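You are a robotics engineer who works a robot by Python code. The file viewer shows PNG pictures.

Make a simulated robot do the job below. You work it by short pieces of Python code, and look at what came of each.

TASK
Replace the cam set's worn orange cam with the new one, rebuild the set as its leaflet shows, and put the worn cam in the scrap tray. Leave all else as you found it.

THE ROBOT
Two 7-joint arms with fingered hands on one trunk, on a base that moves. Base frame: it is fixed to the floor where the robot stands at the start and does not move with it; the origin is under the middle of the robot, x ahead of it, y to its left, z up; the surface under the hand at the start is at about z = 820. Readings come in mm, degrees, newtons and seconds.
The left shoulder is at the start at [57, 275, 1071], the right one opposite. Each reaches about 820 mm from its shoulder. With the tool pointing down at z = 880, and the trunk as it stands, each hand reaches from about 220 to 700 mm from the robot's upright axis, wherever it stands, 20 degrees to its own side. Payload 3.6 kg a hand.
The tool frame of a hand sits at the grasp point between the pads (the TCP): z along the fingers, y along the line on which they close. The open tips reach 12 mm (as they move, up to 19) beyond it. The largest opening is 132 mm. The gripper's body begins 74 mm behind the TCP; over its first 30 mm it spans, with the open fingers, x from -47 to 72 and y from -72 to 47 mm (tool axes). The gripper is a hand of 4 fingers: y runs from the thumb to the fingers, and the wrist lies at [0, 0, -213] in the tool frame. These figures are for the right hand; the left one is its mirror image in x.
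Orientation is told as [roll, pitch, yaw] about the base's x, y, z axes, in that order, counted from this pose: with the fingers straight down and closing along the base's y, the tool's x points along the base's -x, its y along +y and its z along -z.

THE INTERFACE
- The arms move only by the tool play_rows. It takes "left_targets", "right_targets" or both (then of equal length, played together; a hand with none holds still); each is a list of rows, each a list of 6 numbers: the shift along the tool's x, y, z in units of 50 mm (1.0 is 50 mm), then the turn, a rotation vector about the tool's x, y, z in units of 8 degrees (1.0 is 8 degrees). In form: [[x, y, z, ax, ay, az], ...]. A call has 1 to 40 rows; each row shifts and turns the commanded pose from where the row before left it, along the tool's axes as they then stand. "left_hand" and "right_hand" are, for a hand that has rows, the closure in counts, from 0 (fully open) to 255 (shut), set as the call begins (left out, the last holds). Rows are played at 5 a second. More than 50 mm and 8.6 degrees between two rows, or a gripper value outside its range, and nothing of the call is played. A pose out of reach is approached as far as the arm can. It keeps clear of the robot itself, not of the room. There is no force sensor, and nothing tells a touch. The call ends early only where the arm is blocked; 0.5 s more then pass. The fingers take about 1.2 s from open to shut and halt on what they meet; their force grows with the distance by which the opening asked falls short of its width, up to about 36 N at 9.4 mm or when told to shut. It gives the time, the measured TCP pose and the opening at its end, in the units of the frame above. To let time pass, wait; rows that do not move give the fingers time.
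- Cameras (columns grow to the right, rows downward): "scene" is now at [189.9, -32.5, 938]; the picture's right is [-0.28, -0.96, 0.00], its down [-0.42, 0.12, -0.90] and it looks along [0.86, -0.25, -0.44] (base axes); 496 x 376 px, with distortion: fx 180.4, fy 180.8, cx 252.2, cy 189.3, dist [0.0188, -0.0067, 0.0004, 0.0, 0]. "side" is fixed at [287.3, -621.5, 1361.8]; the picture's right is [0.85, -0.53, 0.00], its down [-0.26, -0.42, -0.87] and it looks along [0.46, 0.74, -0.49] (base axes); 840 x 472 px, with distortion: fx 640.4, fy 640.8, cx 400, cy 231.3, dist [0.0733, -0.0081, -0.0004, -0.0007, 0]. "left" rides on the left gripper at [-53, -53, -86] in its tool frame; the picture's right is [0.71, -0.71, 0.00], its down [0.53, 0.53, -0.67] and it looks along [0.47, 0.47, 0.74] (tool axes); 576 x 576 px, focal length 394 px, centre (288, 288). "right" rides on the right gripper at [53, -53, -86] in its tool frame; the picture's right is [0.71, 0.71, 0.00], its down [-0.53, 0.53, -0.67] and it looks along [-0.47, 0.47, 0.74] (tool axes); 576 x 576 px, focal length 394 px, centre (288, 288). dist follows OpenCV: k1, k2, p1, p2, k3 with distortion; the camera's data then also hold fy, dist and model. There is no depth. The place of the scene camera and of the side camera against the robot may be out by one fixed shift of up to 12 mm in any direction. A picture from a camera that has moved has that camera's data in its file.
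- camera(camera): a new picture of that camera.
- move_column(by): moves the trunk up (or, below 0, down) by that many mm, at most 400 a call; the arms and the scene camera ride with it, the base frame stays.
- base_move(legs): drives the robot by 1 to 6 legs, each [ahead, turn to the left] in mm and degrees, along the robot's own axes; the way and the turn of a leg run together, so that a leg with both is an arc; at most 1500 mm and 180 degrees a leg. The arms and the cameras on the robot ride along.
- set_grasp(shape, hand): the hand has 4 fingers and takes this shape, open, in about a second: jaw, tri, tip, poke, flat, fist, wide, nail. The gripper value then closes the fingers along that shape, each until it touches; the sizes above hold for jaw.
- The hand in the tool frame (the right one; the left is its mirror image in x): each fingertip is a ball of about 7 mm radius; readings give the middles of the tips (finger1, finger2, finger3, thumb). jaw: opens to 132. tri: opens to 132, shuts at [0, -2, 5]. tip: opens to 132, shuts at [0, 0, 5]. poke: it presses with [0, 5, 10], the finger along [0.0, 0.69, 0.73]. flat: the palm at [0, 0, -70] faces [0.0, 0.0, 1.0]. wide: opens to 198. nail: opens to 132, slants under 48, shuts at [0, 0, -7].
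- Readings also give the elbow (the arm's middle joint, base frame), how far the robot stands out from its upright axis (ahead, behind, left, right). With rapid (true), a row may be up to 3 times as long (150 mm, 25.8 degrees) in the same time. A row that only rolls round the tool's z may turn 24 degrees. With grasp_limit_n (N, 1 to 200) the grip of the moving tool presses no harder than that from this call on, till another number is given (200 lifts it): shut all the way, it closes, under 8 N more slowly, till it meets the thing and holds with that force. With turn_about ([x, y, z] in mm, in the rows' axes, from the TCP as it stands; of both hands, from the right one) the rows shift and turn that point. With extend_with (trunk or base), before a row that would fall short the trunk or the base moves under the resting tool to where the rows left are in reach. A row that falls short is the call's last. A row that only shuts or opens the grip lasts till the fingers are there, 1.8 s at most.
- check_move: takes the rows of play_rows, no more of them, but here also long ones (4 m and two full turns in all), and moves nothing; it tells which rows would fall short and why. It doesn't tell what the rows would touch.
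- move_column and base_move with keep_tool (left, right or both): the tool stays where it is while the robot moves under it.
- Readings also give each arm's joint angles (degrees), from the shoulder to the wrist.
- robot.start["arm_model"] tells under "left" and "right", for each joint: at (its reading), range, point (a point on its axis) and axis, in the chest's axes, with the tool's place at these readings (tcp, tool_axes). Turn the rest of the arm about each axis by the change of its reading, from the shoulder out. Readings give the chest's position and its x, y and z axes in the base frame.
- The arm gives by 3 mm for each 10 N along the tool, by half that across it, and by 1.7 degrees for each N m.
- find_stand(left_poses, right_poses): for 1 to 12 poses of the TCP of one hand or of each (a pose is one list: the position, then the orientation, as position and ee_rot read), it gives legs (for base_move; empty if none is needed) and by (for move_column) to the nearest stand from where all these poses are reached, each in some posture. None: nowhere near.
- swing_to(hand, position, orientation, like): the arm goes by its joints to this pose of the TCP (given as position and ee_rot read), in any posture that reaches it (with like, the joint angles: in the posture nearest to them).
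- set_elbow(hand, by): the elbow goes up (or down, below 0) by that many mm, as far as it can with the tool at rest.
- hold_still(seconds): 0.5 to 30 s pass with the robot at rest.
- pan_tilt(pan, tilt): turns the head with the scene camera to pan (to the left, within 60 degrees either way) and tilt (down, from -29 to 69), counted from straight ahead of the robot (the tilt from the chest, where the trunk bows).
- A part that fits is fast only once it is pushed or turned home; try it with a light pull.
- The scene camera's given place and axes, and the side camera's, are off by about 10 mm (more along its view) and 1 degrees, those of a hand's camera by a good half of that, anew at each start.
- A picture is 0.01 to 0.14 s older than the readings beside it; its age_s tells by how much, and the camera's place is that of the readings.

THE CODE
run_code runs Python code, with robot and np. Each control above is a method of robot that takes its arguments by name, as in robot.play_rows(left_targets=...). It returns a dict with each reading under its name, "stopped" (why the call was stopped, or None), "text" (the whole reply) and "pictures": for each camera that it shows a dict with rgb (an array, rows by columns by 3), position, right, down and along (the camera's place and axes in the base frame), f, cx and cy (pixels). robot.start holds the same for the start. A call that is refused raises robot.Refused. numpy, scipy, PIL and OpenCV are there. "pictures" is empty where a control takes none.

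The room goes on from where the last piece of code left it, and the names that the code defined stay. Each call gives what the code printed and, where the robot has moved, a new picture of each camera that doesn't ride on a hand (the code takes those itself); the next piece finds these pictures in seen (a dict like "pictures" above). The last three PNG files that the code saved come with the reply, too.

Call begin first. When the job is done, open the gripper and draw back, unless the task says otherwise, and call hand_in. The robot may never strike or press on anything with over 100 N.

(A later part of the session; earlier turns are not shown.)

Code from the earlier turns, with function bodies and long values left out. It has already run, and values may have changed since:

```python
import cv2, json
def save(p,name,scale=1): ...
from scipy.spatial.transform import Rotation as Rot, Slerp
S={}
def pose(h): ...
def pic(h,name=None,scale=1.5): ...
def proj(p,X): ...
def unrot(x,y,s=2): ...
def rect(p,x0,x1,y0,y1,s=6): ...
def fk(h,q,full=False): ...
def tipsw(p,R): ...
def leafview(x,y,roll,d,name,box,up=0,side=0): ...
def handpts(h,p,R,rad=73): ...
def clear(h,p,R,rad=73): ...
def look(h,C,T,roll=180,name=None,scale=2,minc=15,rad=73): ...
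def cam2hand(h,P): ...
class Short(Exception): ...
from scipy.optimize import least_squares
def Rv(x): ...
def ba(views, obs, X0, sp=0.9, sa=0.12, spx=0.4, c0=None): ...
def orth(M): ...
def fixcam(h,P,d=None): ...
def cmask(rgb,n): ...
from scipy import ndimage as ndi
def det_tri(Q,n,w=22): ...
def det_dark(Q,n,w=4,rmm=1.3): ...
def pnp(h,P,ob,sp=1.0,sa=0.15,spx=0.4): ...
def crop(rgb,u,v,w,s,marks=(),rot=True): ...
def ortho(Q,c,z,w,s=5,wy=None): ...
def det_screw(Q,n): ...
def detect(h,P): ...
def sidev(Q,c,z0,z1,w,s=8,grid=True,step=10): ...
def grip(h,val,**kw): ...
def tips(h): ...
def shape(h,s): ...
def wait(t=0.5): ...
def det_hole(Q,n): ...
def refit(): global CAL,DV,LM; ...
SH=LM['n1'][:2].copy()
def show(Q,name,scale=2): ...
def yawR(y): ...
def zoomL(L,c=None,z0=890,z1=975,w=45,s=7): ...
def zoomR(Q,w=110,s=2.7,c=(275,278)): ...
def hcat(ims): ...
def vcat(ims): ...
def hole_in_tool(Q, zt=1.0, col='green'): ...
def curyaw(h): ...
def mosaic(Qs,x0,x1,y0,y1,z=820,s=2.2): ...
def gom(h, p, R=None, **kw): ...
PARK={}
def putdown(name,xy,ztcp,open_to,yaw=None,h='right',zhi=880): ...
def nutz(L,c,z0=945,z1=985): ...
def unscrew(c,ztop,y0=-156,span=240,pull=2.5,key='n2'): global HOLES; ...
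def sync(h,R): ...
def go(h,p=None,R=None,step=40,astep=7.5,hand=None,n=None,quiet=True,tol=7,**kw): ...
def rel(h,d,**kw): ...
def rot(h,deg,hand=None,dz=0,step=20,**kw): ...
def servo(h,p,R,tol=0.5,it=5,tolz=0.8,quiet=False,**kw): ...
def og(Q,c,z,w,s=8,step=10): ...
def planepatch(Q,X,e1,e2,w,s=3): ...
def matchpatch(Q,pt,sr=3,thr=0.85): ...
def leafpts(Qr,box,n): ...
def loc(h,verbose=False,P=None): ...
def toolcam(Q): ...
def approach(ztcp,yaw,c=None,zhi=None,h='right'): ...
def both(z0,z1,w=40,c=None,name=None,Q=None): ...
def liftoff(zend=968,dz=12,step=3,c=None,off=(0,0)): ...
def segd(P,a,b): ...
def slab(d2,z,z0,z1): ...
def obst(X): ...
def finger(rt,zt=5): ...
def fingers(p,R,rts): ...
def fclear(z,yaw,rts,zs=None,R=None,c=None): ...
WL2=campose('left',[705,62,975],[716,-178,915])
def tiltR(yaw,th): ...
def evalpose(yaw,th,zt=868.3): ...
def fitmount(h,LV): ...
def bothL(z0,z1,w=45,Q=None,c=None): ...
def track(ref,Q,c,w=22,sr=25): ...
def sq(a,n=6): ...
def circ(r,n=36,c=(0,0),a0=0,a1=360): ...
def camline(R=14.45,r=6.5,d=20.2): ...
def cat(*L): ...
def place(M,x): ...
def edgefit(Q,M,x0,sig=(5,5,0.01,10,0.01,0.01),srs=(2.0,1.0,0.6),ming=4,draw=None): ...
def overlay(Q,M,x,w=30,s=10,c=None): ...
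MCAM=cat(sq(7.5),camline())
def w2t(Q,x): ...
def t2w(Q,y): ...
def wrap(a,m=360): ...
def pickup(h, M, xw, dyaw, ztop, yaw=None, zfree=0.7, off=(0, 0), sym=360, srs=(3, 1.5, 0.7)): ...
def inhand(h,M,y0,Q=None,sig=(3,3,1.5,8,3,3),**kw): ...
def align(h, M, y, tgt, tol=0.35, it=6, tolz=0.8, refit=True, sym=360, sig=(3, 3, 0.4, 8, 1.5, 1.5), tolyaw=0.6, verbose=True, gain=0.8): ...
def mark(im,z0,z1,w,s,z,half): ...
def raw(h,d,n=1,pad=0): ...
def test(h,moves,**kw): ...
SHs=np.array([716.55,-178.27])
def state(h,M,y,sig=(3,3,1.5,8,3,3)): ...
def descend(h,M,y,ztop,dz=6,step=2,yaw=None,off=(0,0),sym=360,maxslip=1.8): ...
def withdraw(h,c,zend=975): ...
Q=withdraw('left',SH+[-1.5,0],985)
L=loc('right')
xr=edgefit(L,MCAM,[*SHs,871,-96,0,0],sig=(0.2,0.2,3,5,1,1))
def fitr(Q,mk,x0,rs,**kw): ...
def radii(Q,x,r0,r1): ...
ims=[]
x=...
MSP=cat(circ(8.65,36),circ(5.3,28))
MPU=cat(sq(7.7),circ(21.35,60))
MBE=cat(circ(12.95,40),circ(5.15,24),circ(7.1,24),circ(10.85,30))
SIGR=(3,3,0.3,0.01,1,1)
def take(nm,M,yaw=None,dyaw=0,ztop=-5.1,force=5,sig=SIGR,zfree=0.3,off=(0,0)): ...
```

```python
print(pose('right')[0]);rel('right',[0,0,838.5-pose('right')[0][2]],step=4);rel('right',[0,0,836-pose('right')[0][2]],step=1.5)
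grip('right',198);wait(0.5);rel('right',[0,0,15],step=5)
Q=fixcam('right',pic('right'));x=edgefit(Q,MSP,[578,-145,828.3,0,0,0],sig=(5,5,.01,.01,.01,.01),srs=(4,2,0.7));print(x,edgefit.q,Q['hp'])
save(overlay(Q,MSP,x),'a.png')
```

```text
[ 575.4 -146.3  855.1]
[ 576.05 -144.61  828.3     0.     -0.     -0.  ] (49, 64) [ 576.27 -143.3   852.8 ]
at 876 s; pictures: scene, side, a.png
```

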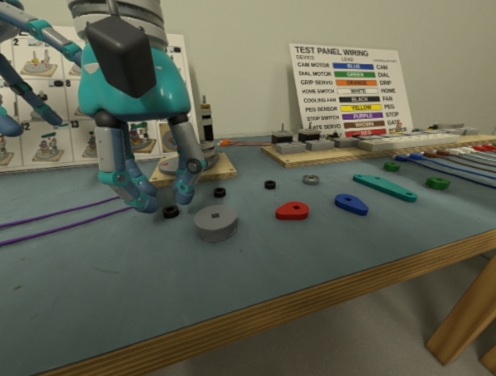

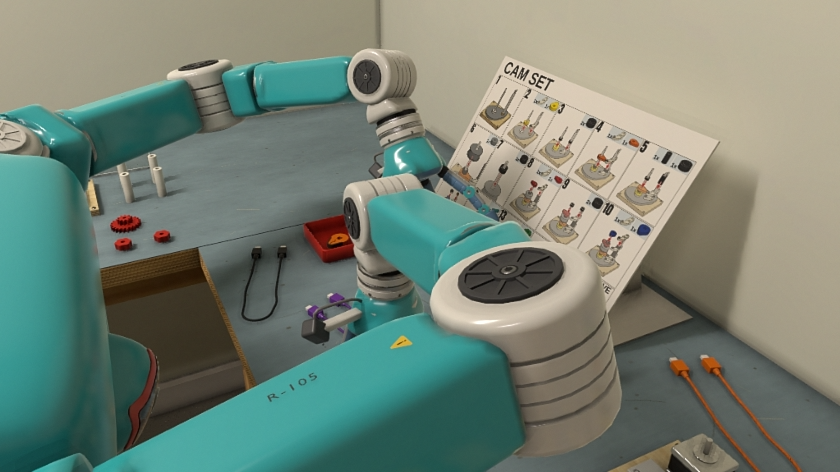

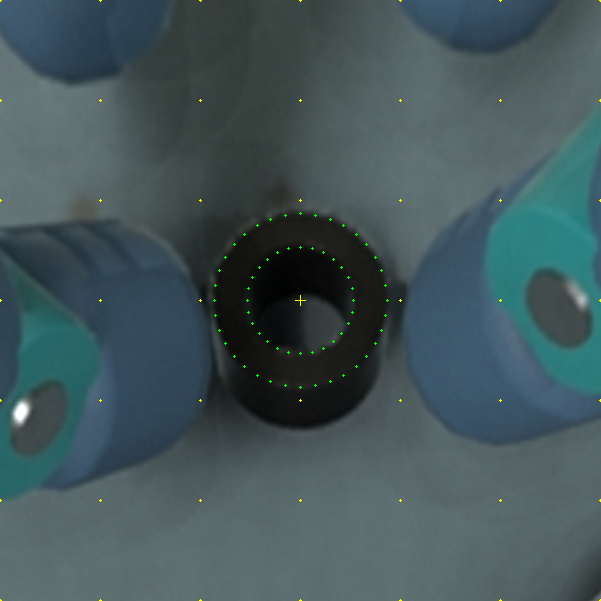

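```python
def pickup(h,M,xw,dyaw,ztcp,yaw=None,off=(0,0),srs=(3,1.5,0.7),start=30):
    xw=np.array(xw,float);sig=(5,5,.01,10 if yaw is None else 0.01,.01,.01)
    def fit():
        nonlocal xw
        Q=fixcam(h,pic(h));x=edgefit(Q,M,xw,sig=sig,srs=srs)
        if x is None or edgefit.q[0]<0.35*edgefit.q[1]: save(overlay(Q,M,xw),'err.png');raise Short('fit')
        xw=x;print('  pick',Q['hp'],x[:4],edgefit.q,'in hand',w2t(Q,x)[:4]);return Q
    def tgt(hz):
        yw=xw[3]+dyaw if yaw is None else yaw
        return np.r_[xw[:2]-Rot.from_euler('z',yw,degrees=True).as_matrix()[:2,:2]@np.array(off),ztcp+hz],yawR(yw)
    for hz in(30,14):
        if hz<=start: go(h,*tgt(hz),step=10);Q=fit()
    for i in range(4):
        go(h,*tgt(2.5),step=4);Q=fit()
        if np.linalg.norm((tgt(0)[0]-Q['hp'])[:2])<0.9: break
    rel(h,[0,0,ztcp-pose(h)[0][2]],step=1.5)
    if pose(h)[0][2]>ztcp+1.3: rel(h,[0,0,-1])
    Q=fit()
    return Q,xw
def take(nm,M,yaw=None,dyaw=0,ztcp=832.6,force=5,sig=SIGR,off=(0,0),start=30,zt=None):
    x=PARK[nm]['x'].copy()
    Q,xw=pickup('right',M,x,dyaw,ztcp,yaw=yaw,off=off,start=start)
    y0=w2t(Q,xw);a=overlay(toolcam(Q),M,y0,c=(0,0),s=7)
    if zt is not None: y0[2]=zt
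    grip('right',255,grasp_limit_n=force);y1,T=inhand('right',M,y0,sig=sig,srs=(3,1.5,0.7));b=overlay(T,M,y1,c=(0,0),s=7)
    rel('right',[0,0,20],step=4);y2,T=inhand('right',M,y1,sig=sig);c_=overlay(T,M,y2,c=(0,0),s=7)
    print(S['right_fingertips']);save(hcat([a,b,c_]),'t.png');return y2
PARK['sp3']['x']=x
SIGR=(3,3,0.05,0.01,0.5,0.5)
y=take('sp3',MSP,yaw=-41,start=14,zt=-5.2)
```

```text
pick [ 574.72 -148.29  845.93] [ 576.26 -146.71  828.3     0.  ] (51, 64) in hand [  0.12   2.2  -17.63  41.13]
  pick [ 577.12 -147.1   833.84] [ 576.43 -145.01  828.3    -0.  ] (46, 64) in hand [-1.89  1.12 -5.54 41.05]
  pick [ 574.5  -144.94  835.31] [ 577.02 -145.35  828.3     0.  ] (42, 64) in hand [ 2.17  1.33 -7.01 41.1 ]
  pick [ 577.37 -142.95  835.  ] [ 577.88 -144.    828.3     0.  ] (43, 64) in hand [ 1.07 -0.47 -6.69 40.93]
  pick [ 576.06 -142.83  838.01] [ 577.52 -145.28  828.31    0.  ] (32, 64) in hand [ 2.72 -0.89 -9.69 41.04]
  pick [ 576.76 -142.55  833.78] [ 577.99 -144.87  828.31    0.  ] (44, 64) in hand [ 2.45 -0.95 -5.47 41.03]
  in hand [ 1.87  0.11 -5.24 41.03  3.18  0.46] (39, 64) gap 10.1
  in hand [ 2.39  0.51 -5.12 41.03  3.22  4.91] (40, 64) gap 10.4
[[10.8, -0.4, 5.1], [0.0, 13.4, 5.7], [-14.8, -0.2, 5.7], [0.1, -11.5, 6.4]]
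at 883 s; pictures: scene, side, t.png
```

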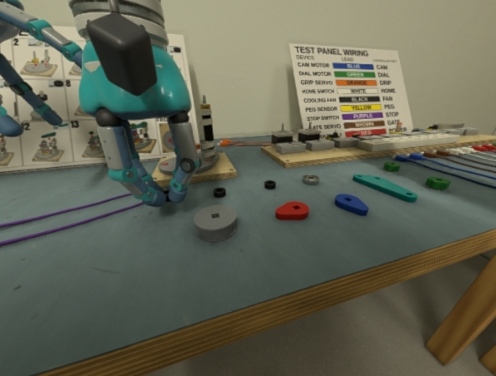

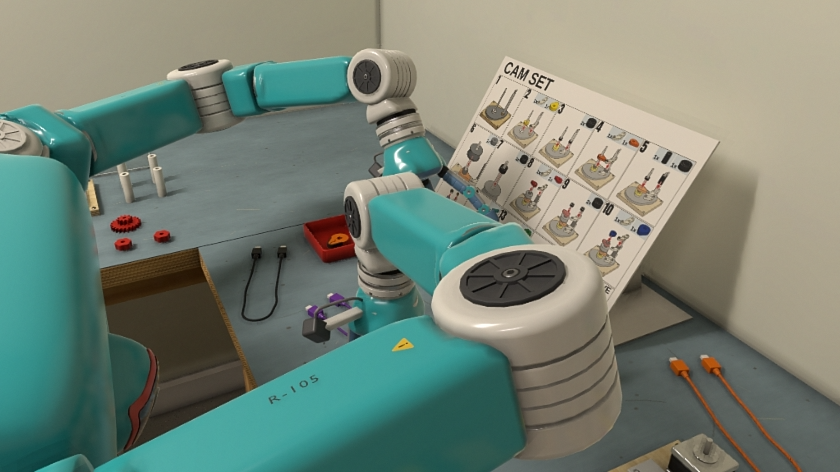

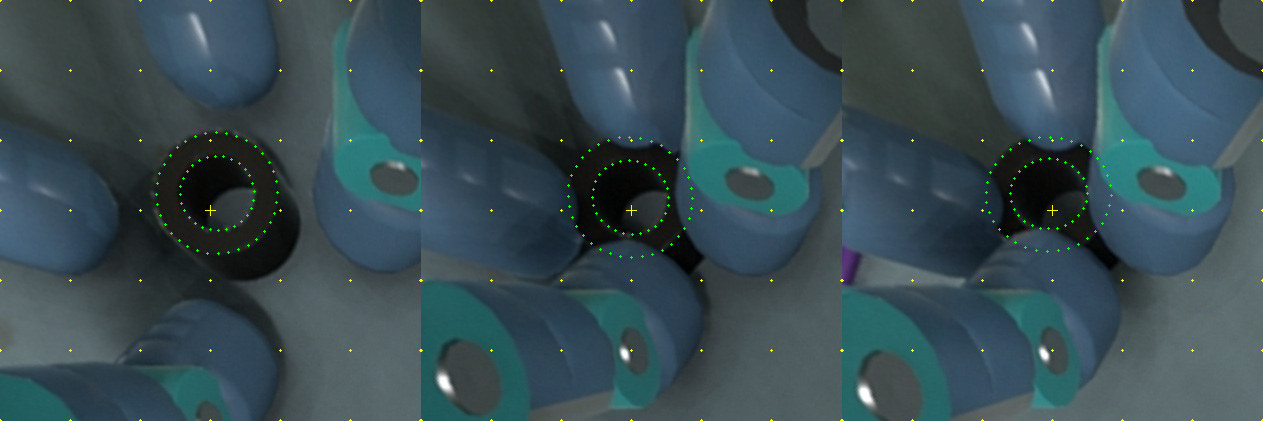

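```python
def edgefit(Q,M,x0,sig=(5,5,0.01,10,0.01,0.01),srs=(2.0,1.0,0.6),ming=4):
    x0=np.array(x0,float);x=x0.copy();img=np.sqrt(Q['rgb'].astype(np.float32)+8)*16;sig=np.array(sig,float)
    for sr in srs:
        X,N=place(M,x);t=np.arange(-sr-0.3,sr+0.31,0.1);Tn=np.cross(N,[0,0,1.]);pr=0
        for o in(-0.35,0,0.35):
            uv=proj(Q,((X+o*Tn)[:,None]+t[None,:,None]*N[:,None]).reshape(-1,3)).reshape(len(X),len(t),2).astype(np.float32)
            pr=pr+cv2.remap(img,uv[...,0],uv[...,1],cv2.INTER_CUBIC)/3
        g=np.linalg.norm(ndi.gaussian_filter1d(pr,2.0,axis=1,order=1),axis=2)[:,3:-3]*10;tt=t[3:-3]
        gw=g*np.exp(-0.5*(tt/sr)**2);i=gw.argmax(1);ok=(g[np.arange(len(g)),i]>ming)&(i>0)&(i<len(tt)-1)
        if ok.sum()<6: edgefit.q=(0,len(X));return None
        E=proj(Q,X+tt[i][:,None]*N);tg=proj(Q,X+Tn*0.5)-proj(Q,X);nn_=np.c_[-tg[:,1],tg[:,0]];nn_/=np.linalg.norm(nn_,axis=1)[:,None]
        def r0(x): return (((proj(Q,place(M,x)[0])-E)*nn_).sum(1)/0.4)[ok]
        def res(x):
            r=r0(x);return np.r_[0.6*np.sign(r)*1.5*np.sqrt(np.log1p((r/1.5)**2)),(x-x0)/sig]
        x=least_squares(res,x).x
    edgefit.q=(int((np.abs(r0(x))<1.5).sum()),len(X))
    return x
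def carry(yaw,z=980):
    p=pose('right')[0];go('right',[p[0],p[1],z],step=20)
    go('right',[*SH,z],yawR(yaw),step=25)
def view2(Q,M,w,z0=925,z1=975,name='a.png',ww=16,wl=28):
    L=loc('left');s=480/(z1-z0)
    im=hcat([overlay(Q,M,w,ww,240/ww,c=SHs),sidev(L,SHs,z0,z1,wl,s)])
    if name: save(im,name)
    return im
y[4:]=0
carry(-41)
Q,y,w=align('right',MSP,y,[*SHs,961,None],tol=0.5,it=10,gain=0.9,sig=SIGR)
view2(Q,MSP,w,930,980);print(S['right_fingertips'])
```

```text
align 2 e [ 0.08 -0.45 -0.24] eyaw 0.0 tilt [-0.36 -0.69] y [ 2.01  0.61 -5.11 41.03] (44, 64) n 14
[[11.4, 0.0, 5.3], [0.0, 13.4, 5.7], [-13.9, -0.4, 5.1], [0.1, -11.5, 6.4]]
at 888 s; pictures: scene, side, a.png
```

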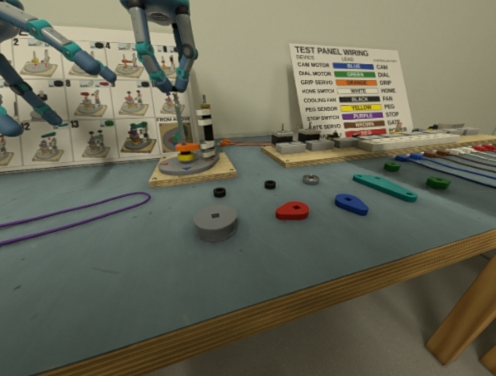

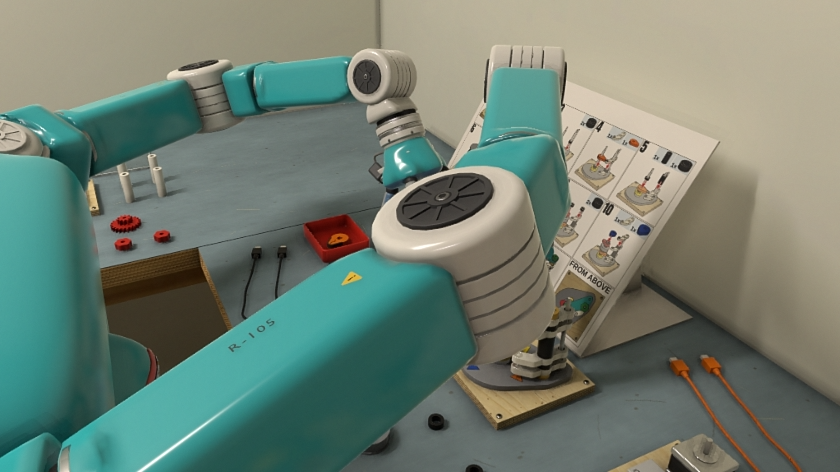

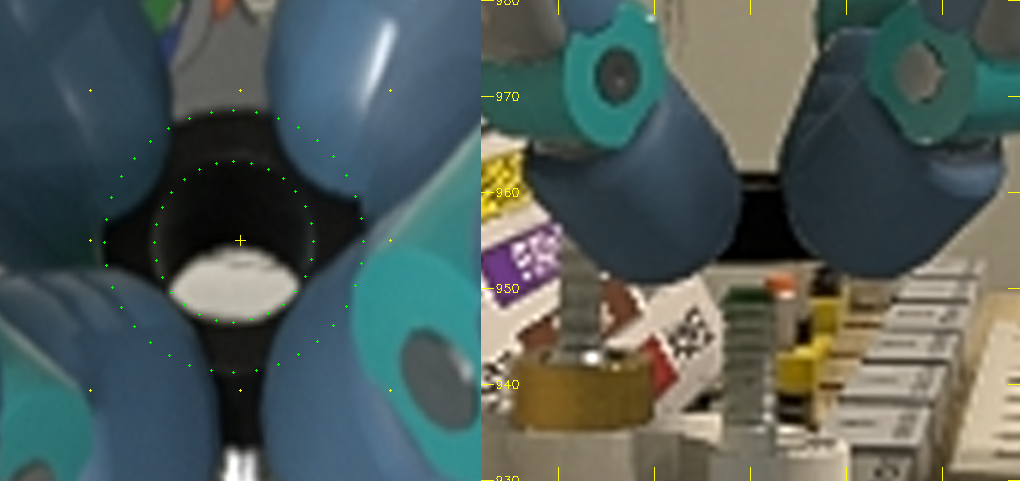

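```python
def state(h,M,y,sig=(3,3,1.5,8,3,3),refit=True):
    Q=loc(h)
    if refit:
        yy=edgefit(toolcam(Q),M,y,sig=sig,srs=(1.5,0.8,0.6));y=y if yy is None else yy
    w=t2w(Q,y)
    print('  part',w[:2]-SHs,'top %.1f yaw %.1f'%(w[2],w[3]),'tilt',w[4:],'| hand z %.1f'%Q['hp'][2],'y',y[:4],edgefit.q,'n',Q['n'],'gap',S[h+'_finger_gap']);return Q,y,w
def descend(h,M,y,ztop,dz=6,step=2,off=(0,0),maxslip=1.8,sig=(3,3,1.5,8,3,3),refit=True):
    Q=loc(h);w=t2w(Q,y);y0=y.copy()
    while w[2]>ztop+0.6:
        d=min(dz,w[2]-ztop);e=SHs+off-w[:2];e=e*0.7 if np.linalg.norm(e)>0.4 else 0*e
        z0=w[2];rel(h,[*e,-d],step=step);Q,y,w=state(h,M,y,sig,refit)
        if (z0-w[2])<d-2.5 or abs(y[2]-y0[2])>maxslip or np.abs(w[4:]).max()>6: print('held back');return False,Q,y,w
    return True,Q,y,w
ok,Q,y,w=descend('right',MSP,y,944,dz=9,sig=SIGR,refit=False)
a=view2(Q,MSP,w,920,965,None)
Q,y,w=align('right',MSP,y,[*SHs,943.5,None],tol=0.35,it=12,gain=0.9,tolz=1.0,refit=False)
rel('right',[0,0,-6],step=1.2);Q,y,w=state('right',MSP,y,refit=False)
b=view2(Q,MSP,w,915,960,None);save(vcat([a,b]),'a.png')
```

```text
part [0.46 0.38] top 953.1 yaw -0.0 tilt [-0.39 -0.63] | hand z 958.2 y [ 2.01  0.61 -5.11 41.03] (44, 64) n 12 gap 10.4
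  part [ 0.61 -0.52] top 943.6 yaw -0.0 tilt [-0.38 -0.69] | hand z 948.7 y [ 2.01  0.61 -5.11 41.03] (44, 64) n 14 gap 10.7
  align 10 e [ 0.29 -0.03  0.08] eyaw 0.0 tilt [-0.38 -0.65] y [ 2.01  0.61 -5.11 41.03] (44, 64) n 15
  part [0.07 0.15] top 938.4 yaw 0.0 tilt [-0.41 -0.67] | hand z 943.5 y [ 2.01  0.61 -5.11 41.03] (44, 64) n 14 gap 10.9
at 900 s; pictures: scene, side, a.png
```

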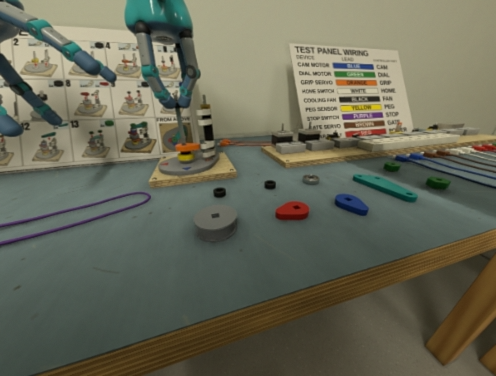

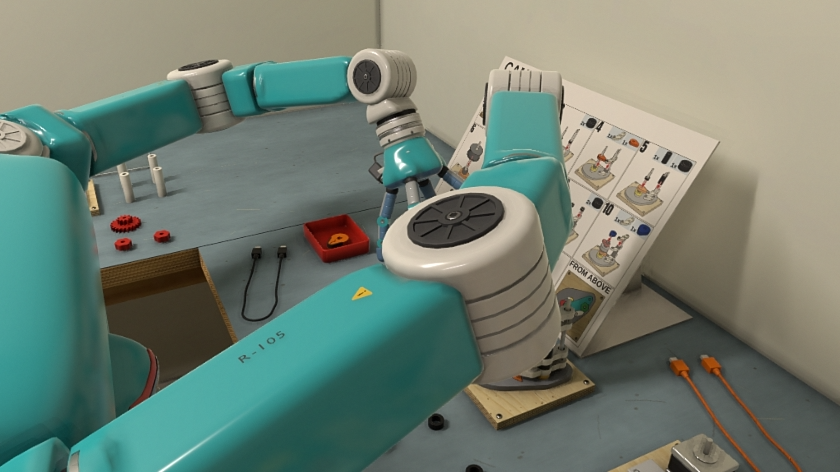

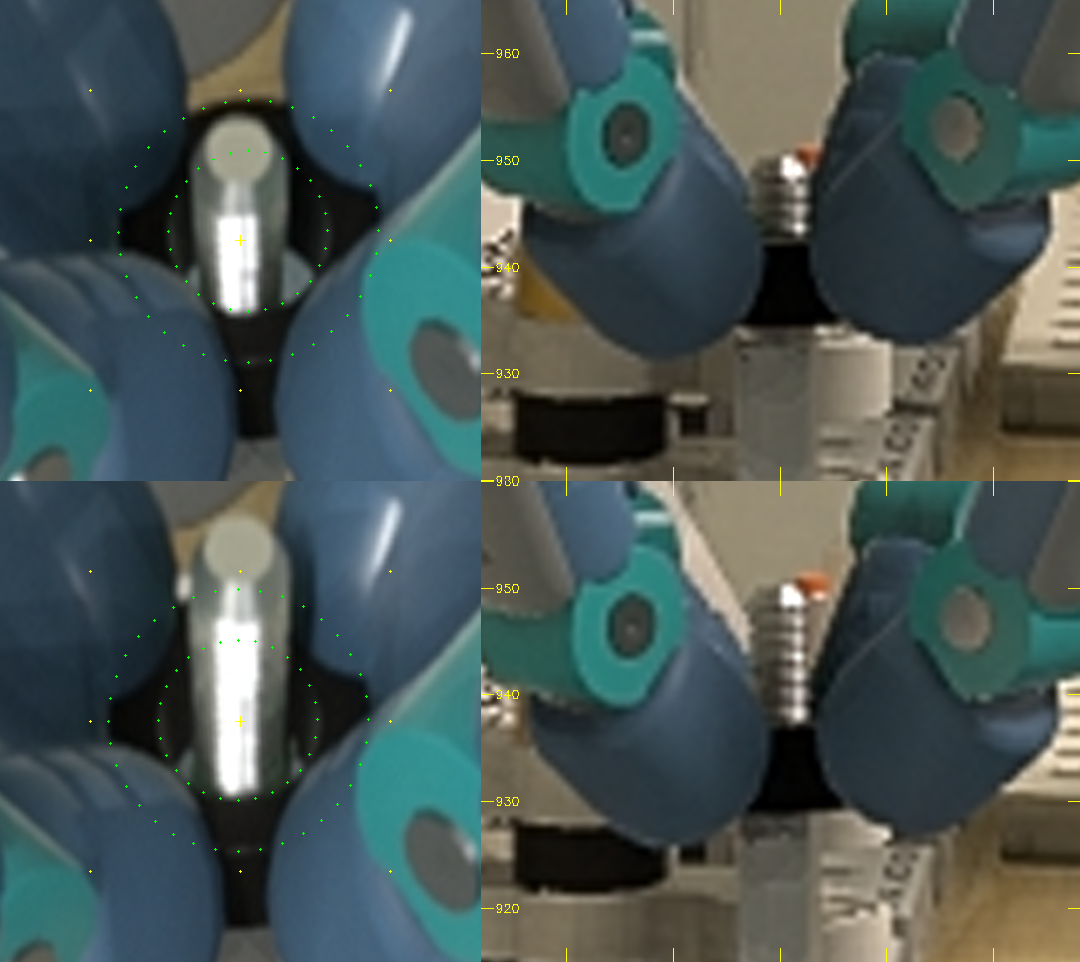

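```python
ok,Q,y,w=descend('right',MSP,y,925,dz=7,sig=SIGR,refit=False)
if ok: ok,Q,y,w=descend('right',MSP,y,886,dz=13,step=3,sig=SIGR,refit=False)
if ok: ok,Q,y,w=descend('right',MSP,y,880.3,dz=4,step=1.5,sig=SIGR,refit=False)
a=view2(Q,MSP,w,855,905,None)
if ok:
    grip('right',200);wait(0.5);Q=withdraw('right',SH,975)
    L=loc('left');save(vcat([a,hcat([og(Q,SHs,879,30,8),sidev(L,SHs,840,900,30,8)])]),'a.png')
else: save(a,'a.png')
```

```text
part [-0.51  0.8 ] top 931.5 yaw -0.0 tilt [-0.36 -0.79] | hand z 936.5 y [ 2.01  0.61 -5.11 41.03] (44, 64) n 13 gap 10.9
  part [ 0.5  -0.08] top 925.2 yaw 0.0 tilt [-0.32 -0.68] | hand z 930.3 y [ 2.01  0.61 -5.11 41.03] (44, 64) n 12 gap 11.0
  part [0.49 0.18] top 911.4 yaw 0.0 tilt [-0.39 -0.73] | hand z 916.5 y [ 2.01  0.61 -5.11 41.03] (44, 64) n 8 gap 11.6
  part [ 0.06 -0.87] top 898.1 yaw 0.0 tilt [-0.39 -0.68] | hand z 903.2 y [ 2.01  0.61 -5.11 41.03] (44, 64) n 7 gap 10.9
  part [-0.08  0.16] top 886.1 yaw -0.0 tilt [-0.37 -0.72] | hand z 891.2 y [ 2.01  0.61 -5.11 41.03] (44, 64) n 3 gap 11.0
  part [-0.26 -1.04] top 883.1 yaw 0.0 tilt [-0.32 -0.67] | hand z 888.2 y [ 2.01  0.61 -5.11 41.03] (44, 64) n 4 gap 10.2
  part [ 0.2  -0.51] top 880.2 yaw 0.0 tilt [-0.39 -0.72] | hand z 885.3 y [ 2.01  0.61 -5.11 41.03] (44, 64) n 3 gap 11.0
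at 915 s; pictures: scene, side, a.png
```

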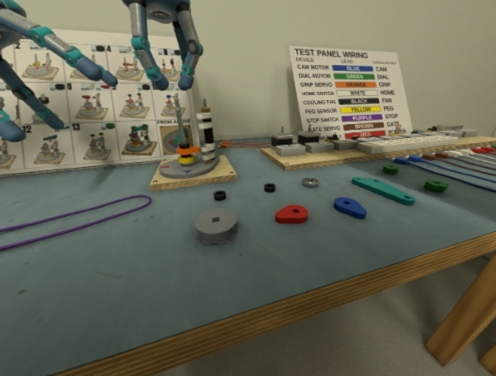

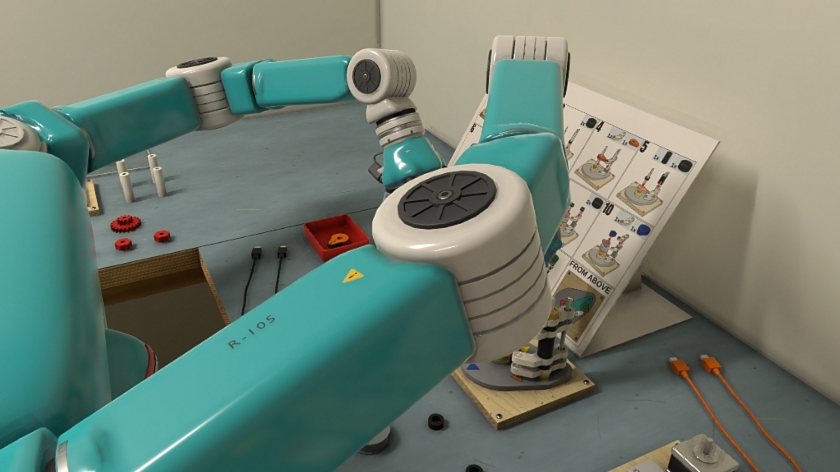

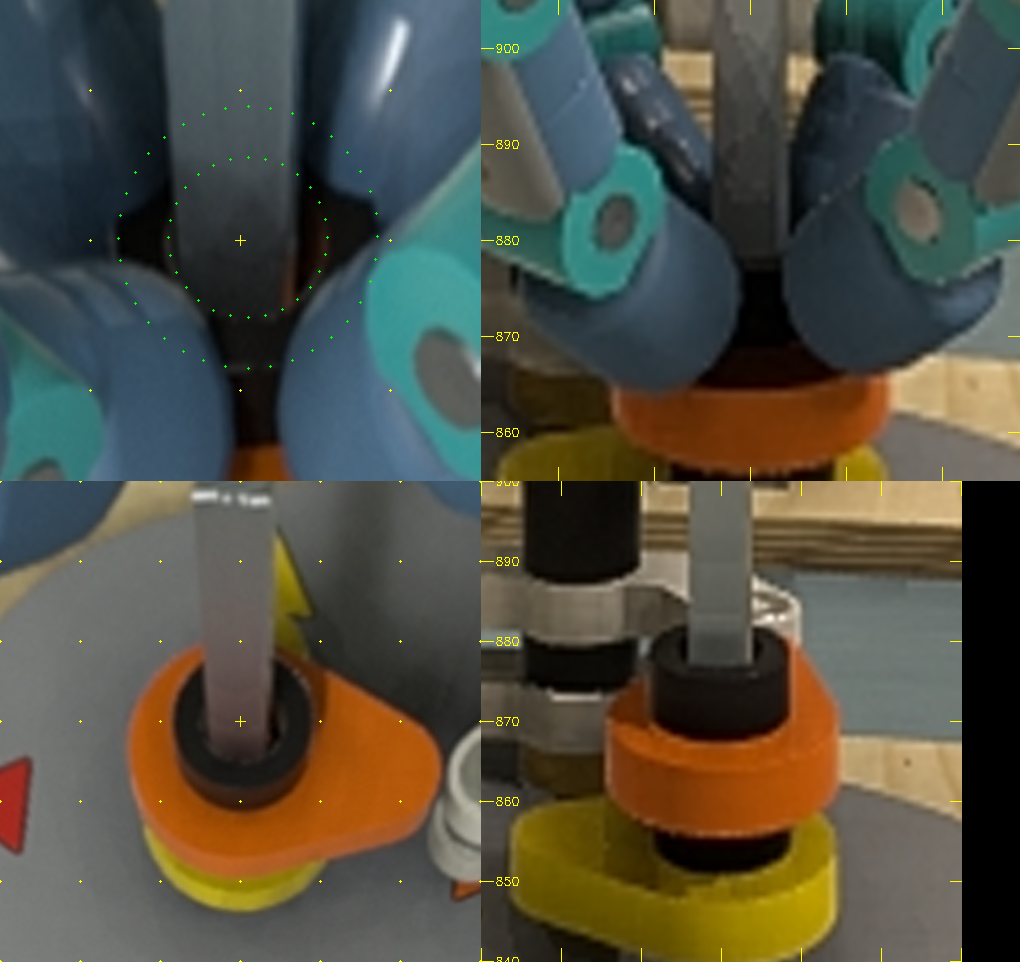

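```python
go('right',[560,-190,975]);grip('right',153)
go('right',[529,-188,890],yawR(-40))
SIGP=(3,3,1.0,5,1.5,1.5)
y=take('pulley',MPU,dyaw=-34.3,ztcp=834.0,sig=SIGP)
carry(-40,985)
Q,y,w=align('right',MPU,y,[*SHs,968.5,-6],tol=0.5,it=10,gain=0.9,sig=(3,3,0.3,3,0.5,0.5),sym=90,tolyaw=1.0)
view2(Q,MPU,w,930,980,ww=25)
```

```text
pick [ 526.41 -187.33  868.3 ] [ 530.02 -187.98  836.     -6.32] (42, 84) in hand [  3.34   1.79 -32.28  33.67]
  pick [ 530.45 -186.56  847.89] [ 529.46 -187.61  836.     -5.89] (70, 84) in hand [ -0.1   -1.48 -11.88  34.57]
  pick [ 528.33 -188.67  836.15] [ 528.34 -188.33  836.01   -6.23] (66, 84) in hand [-0.22  0.26 -0.15 33.74]
  pick [ 529.5  -187.16  833.79] [ 529.05 -187.69  836.01   -6.03] (74, 84) in hand [ 0.01 -0.69  2.22 33.99]
  in hand [-0.5   0.37  2.71 33.46 -0.63  0.35] (75, 84) gap 35.7
  in hand [ 0.01  0.89  2.19 34.32 -0.57 -0.52] (82, 84) gap 34.4
[[25.7, -0.5, 4.7], [-0.8, 24.6, 5.3], [-24.3, 0.1, 4.9], [-0.1, -22.6, 5.6]]
  align 3 e [ 0.22 -0.23 -0.31] eyaw 0.1 tilt [-0.85 -0.55] y [ 0.07  0.96  2.36 33.89] (79, 84) n 14
at 931 s; pictures: scene, side, t.png, a.png
```

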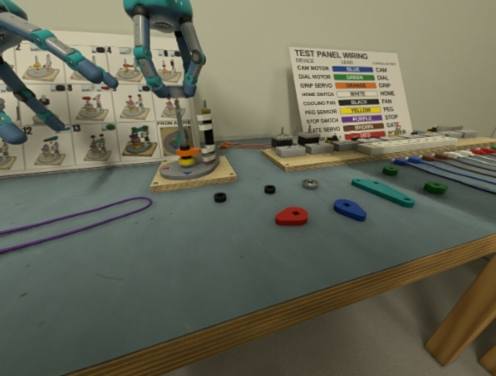

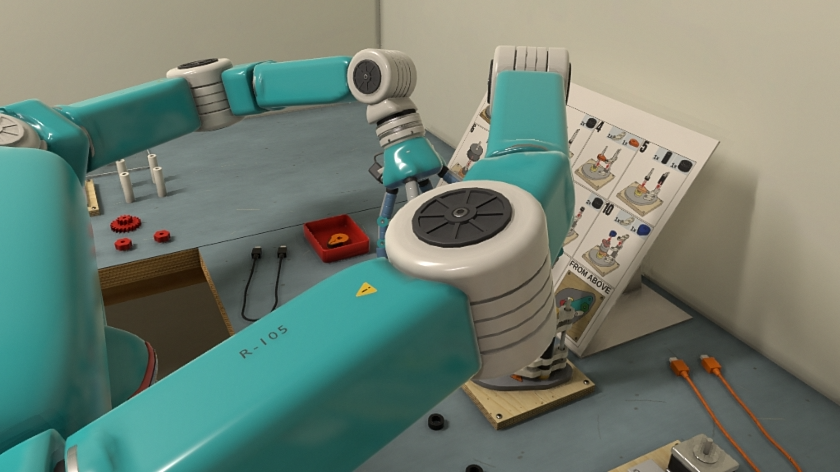

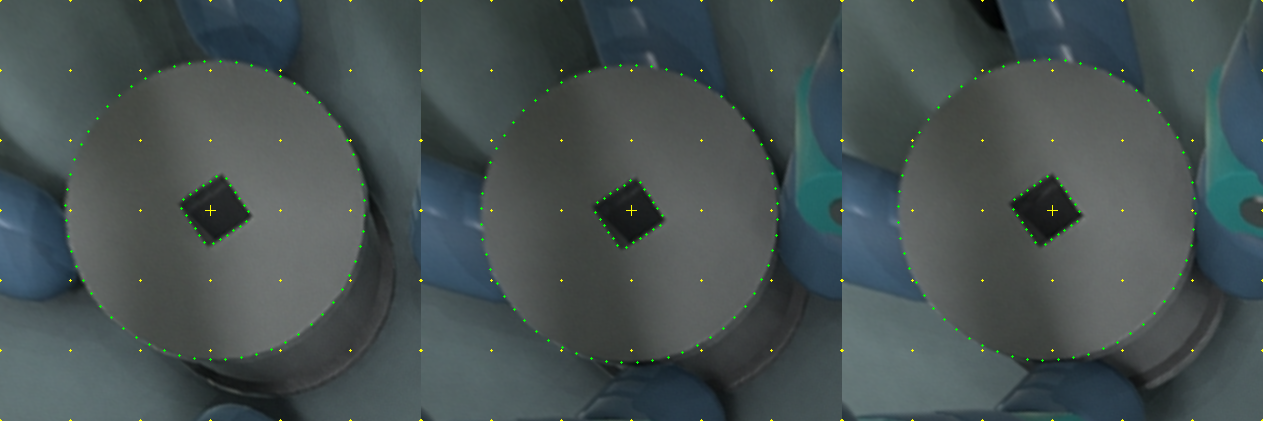

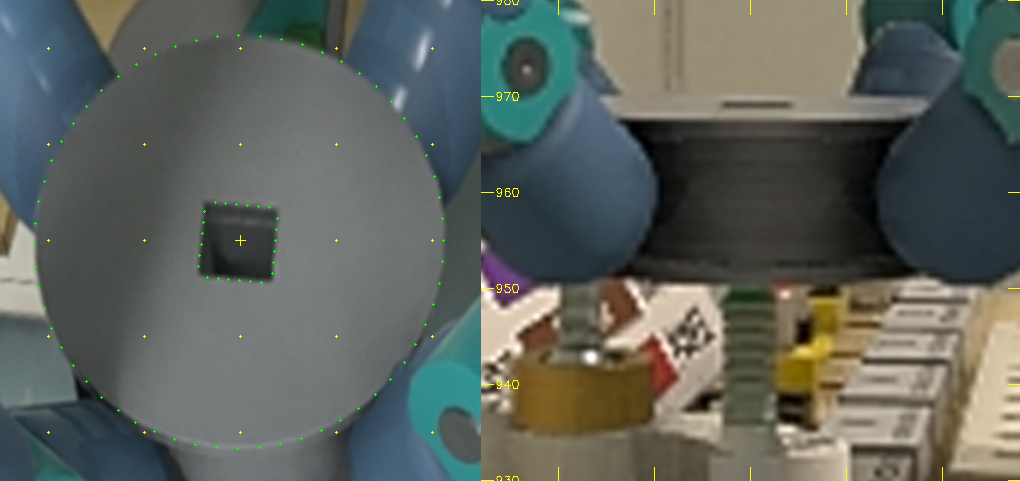

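```python
y[2]=2.85;SIGF=(3,3,0.02,3,0.3,0.3);y,T=inhand('right',MPU,y,sig=SIGF)
Q,y,w=align('right',MPU,y,[*SHs,968.5,-6],tol=0.5,it=10,gain=0.9,sig=SIGF,sym=90,tolyaw=1.0)
ok,Q,y,w=descend('right',MPU,y,951.5,dz=6,sig=SIGF)
a=view2(Q,MPU,w,915,965,None,ww=25)
if ok:
    Q,y,w=align('right',MPU,y,[*SHs,951,-6],tol=0.35,it=12,gain=0.9,tolz=1.0,sig=SIGF,sym=90,tolyaw=1.0)
    rel('right',[0,0,-5],step=1.2);Q,y,w=state('right',MPU,y,SIGP)
b=view2(Q,MPU,w,915,965,None,ww=25);save(vcat([a,b]),'a.png')
```

```text
in hand [-0.26  0.7   2.85 34.9  -0.48 -0.7 ] (74, 84) gap 35.4
  align 1 e [-0.35 -0.3  -0.1 ] eyaw -0.8 tilt [-1.09  0.06] y [-0.35  0.71  2.84 34.83] (70, 84) n 15
  part [ 0.35 -0.61] top 962.1 yaw -5.1 tilt [-0.83  0.12] | hand z 959.3 y [-0.1   0.76  2.84 34.95] (73, 84) n 15 gap 34.9
  part [-0.66 -0.67] top 956.8 yaw -5.5 tilt [-0.76  0.14] | hand z 953.9 y [-0.15  0.79  2.83 34.53] (73, 84) n 15 gap 35.3
  part [-0.38 -0.33] top 951.4 yaw -5.8 tilt [-1.02  0.31] | hand z 948.5 y [-0.27  0.79  2.83 34.21] (69, 84) n 14 gap 35.0
  align 6 e [ 0.28  0.13 -0.11] eyaw -0.4 tilt [-1.12  0.1 ] y [-0.39  0.74  2.82 34.38] (73, 84) n 15
  part [-0.01  0.6 ] top 944.7 yaw -5.8 tilt [-1.04 -0.75] | hand z 942.2 y [ 0.3   0.53  2.51 34.24] (74, 84) n 15 gap 35.2
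at 941 s; pictures: scene, side, a.png
```

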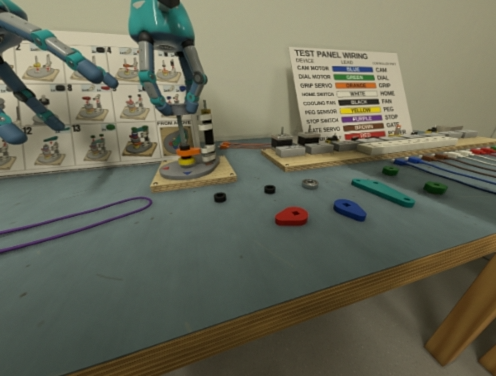

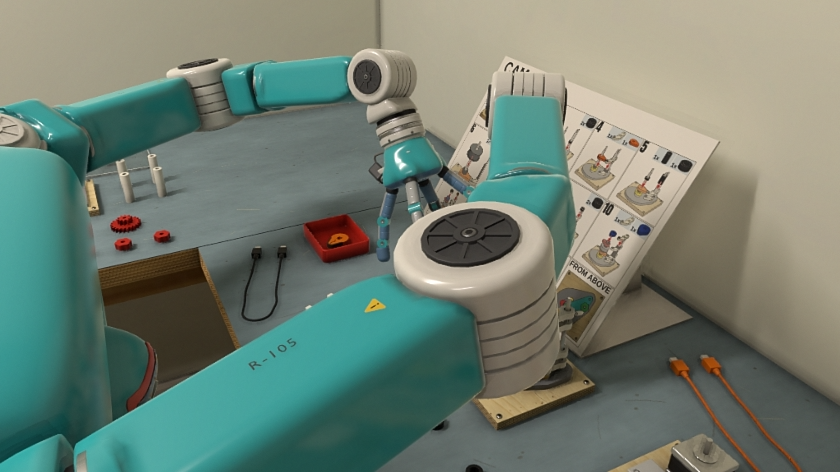

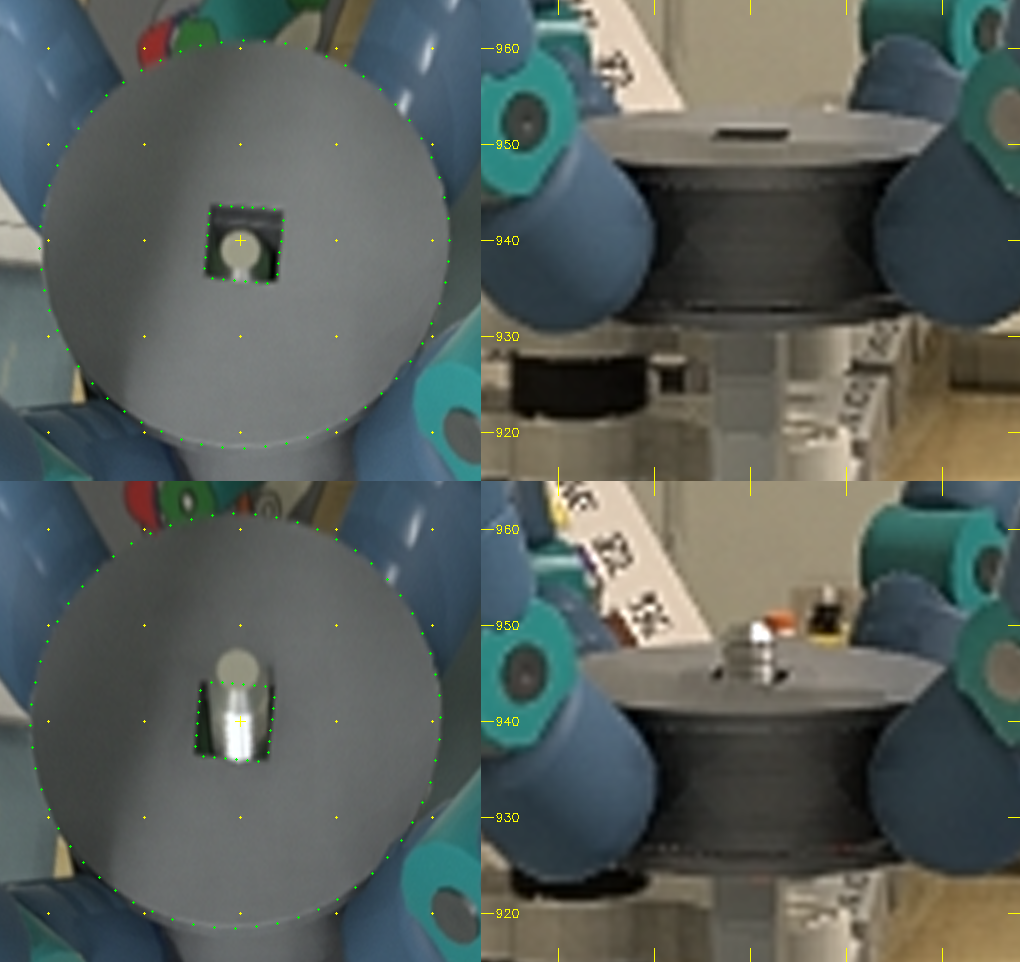

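```python
ok,Q,y,w=descend('right',MPU,y,930,dz=5,sig=SIGP)
if ok: ok,Q,y,w=descend('right',MPU,y,901,dz=10,step=2.5,sig=SIGP)
if ok: ok,Q,y,w=descend('right',MPU,y,894.8,dz=4,step=1.5,sig=SIGP)
a=view2(Q,MPU,w,865,915,None,ww=25)
if ok:
    grip('right',158);wait(0.5);Q=withdraw('right',SH,975)
    x=edgefit(Q,MPU,[*SHs,894.3,-6,0,0],sig=(.3,.3,2,3,1,1));print(x,edgefit.q)
    L=loc('left');save(vcat([a,hcat([og(Q,SHs,894.3,30,8),sidev(L,SHs,845,905,30,8)])]),'a.png')
else: save(a,'a.png')
```

```text
part [0.27 0.49] top 939.2 yaw -6.1 tilt [-0.39 -0.28] | hand z 936.9 y [ 0.16  0.54  2.25 33.92] (72, 84) n 14 gap 34.1
  part [-0.09  0.1 ] top 935.5 yaw -6.7 tilt [-1.03 -0.9 ] | hand z 933.1 y [-0.    0.63  2.38 33.35] (70, 84) n 14 gap 34.2
  part [0.12 0.25] top 929.5 yaw -5.3 tilt [-0.88 -0.48] | hand z 927.2 y [ 0.22  0.56  2.3  34.64] (71, 84) n 12 gap 34.3
  part [ 0.17 -0.04] top 920.0 yaw -6.5 tilt [-1.1  -0.11] | hand z 917.6 y [-0.03  0.64  2.4  33.46] (60, 84) n 10 gap 34.7
  part [-0.08  0.11] top 909.9 yaw -6.1 tilt [-1.17 -0.23] | hand z 907.4 y [-0.12  0.78  2.45 33.91] (55, 84) n 9 gap 34.6
  part [-0.2   0.43] top 901.5 yaw -2.3 tilt [-1.28 -0.11] | hand z 898.9 y [-0.12  0.53  2.62 37.73] (54, 84) n 7 gap 34.6
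  part [-0.47 -0.03] top 898.4 yaw -4.9 tilt [-0.59 -0.06] | hand z 895.7 y [-0.05  0.53  2.73 35.1 ] (63, 84) n 7 gap 34.8
  part [0.18 0.38] top 895.1 yaw -4.6 tilt [-0.79 -0.27] | hand z 892.4 y [-0.27  0.43  2.72 35.4 ] (58, 84) n 6 gap 34.9
[ 716.11 -178.34  896.41   -5.98   -0.38    0.27] (68, 84)
at 957 s; pictures: scene, side, a.png
```

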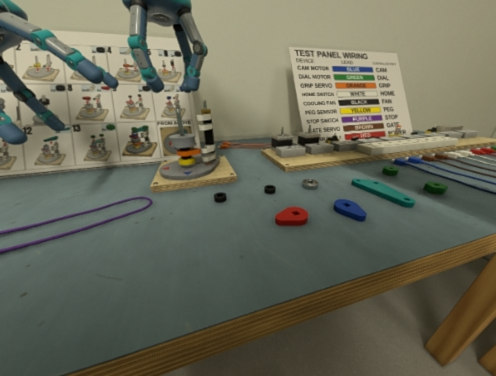

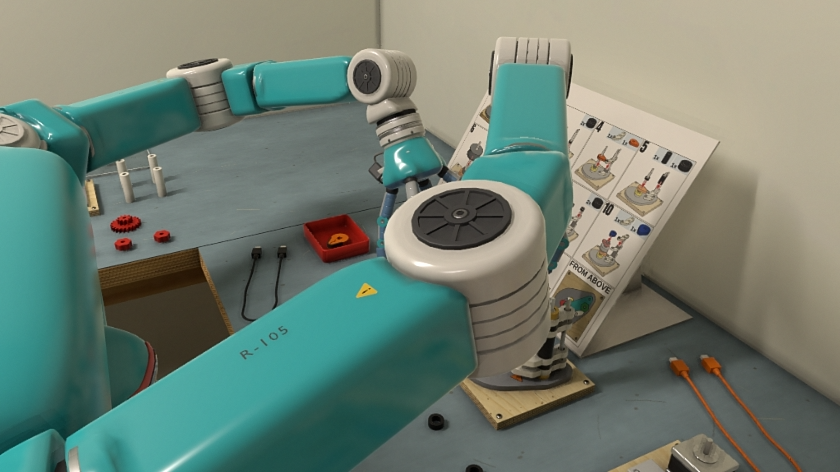

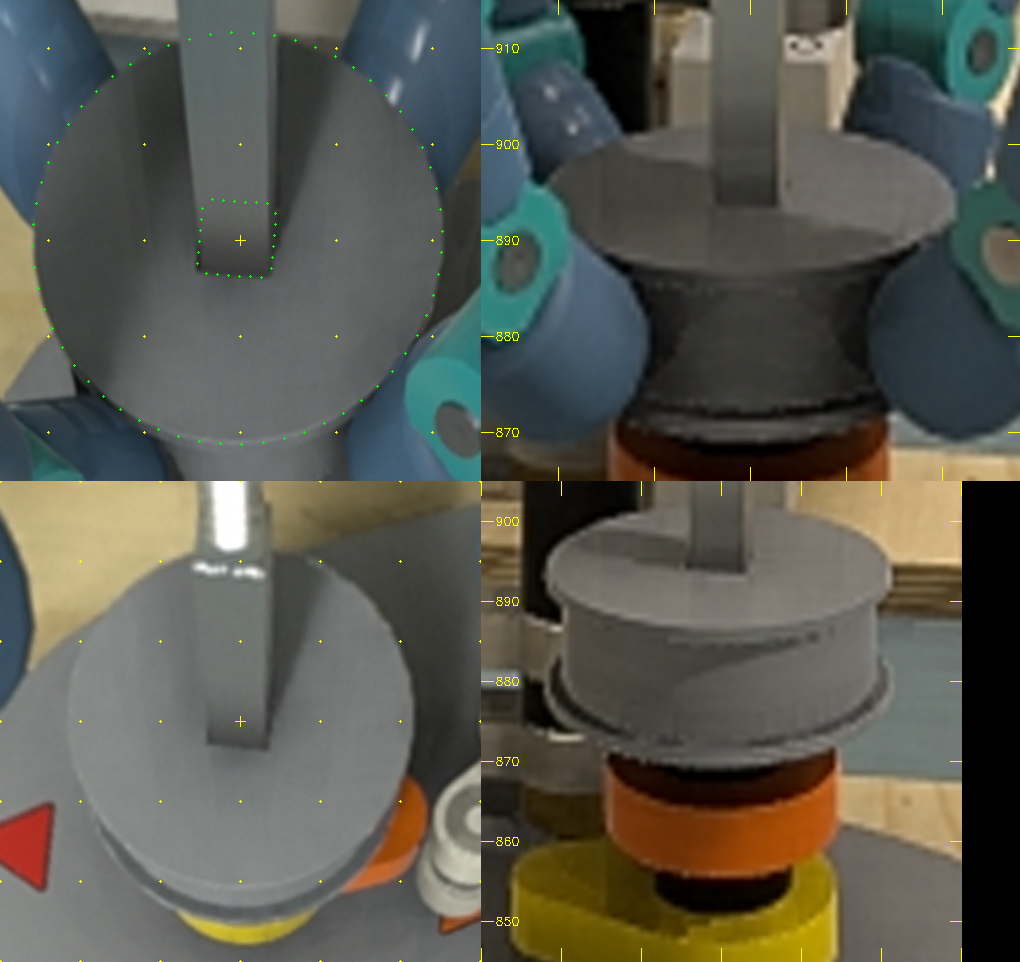

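```python
go('right',[602,-210,975]);grip('right',200)
go('right',[602,-210,880],yawR(-41))
y=take('sp2',MSP,yaw=-41,zt=-5.2,ztcp=832.4);y[4:]=0
carry(-41)
Q,y,w=align('right',MSP,y,[*SHs,961,None],tol=0.8,it=10,gain=0.9,sig=SIGR)
view2(Q,MSP,w,930,980);print(S['right_fingertips'])
```

```text
pick [ 603.15 -211.47  863.81] [ 602.6  -209.82  828.3    -6.06] (41, 64) in hand [ -1.45   0.97 -35.5   34.88]
  pick [ 601.3  -209.65  845.74] [ 601.69 -209.07  828.3    -6.06] (43, 64) in hand [ -0.07   0.74 -17.44  35.  ]
  pick [ 601.08 -208.18  837.92] [ 603.22 -210.47  828.3    -6.06] (36, 64) in hand [ 3.12 -0.31 -9.61 34.96]
  pick [ 603.95 -209.61  835.6 ] [ 601.87 -209.53  828.3    -6.06] (33, 64) in hand [-1.62 -1.29 -7.31 34.96]
  pick [ 601.24 -209.75  834.71] [ 601.89 -209.27  828.3    -6.06] (44, 64) in hand [ 0.2   0.74 -6.41 34.94]
  pick [ 600.3  -212.13  833.05] [ 600.54 -210.58  828.3    -6.06] (47, 64) in hand [-0.81  1.3  -4.76 35.05]
  in hand [ 0.54  0.31 -5.11 35.05  1.2  -0.32] (43, 64) gap 15.2
  in hand [ 0.84  0.83 -5.05 35.05  1.1  -0.89] (32, 64) gap 13.7
[[12.8, 0.0, 4.7], [0.3, 13.6, 5.4], [-13.6, 0.0, 4.5], [0.5, -13.2, 5.4]]
  align 2 e [-0.25  0.56 -0.07] eyaw 0.0 tilt [ 0.12 -0.46] y [ 0.89  1.03 -5.05 35.05] (42, 64) n 14
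[[12.8, 0.0, 4.7], [0.3, 13.6, 5.4], [-13.6, 0.0, 4.5], [0.5, -13.2, 5.4]]
at 972 s; pictures: scene, side, t.png, a.png
```

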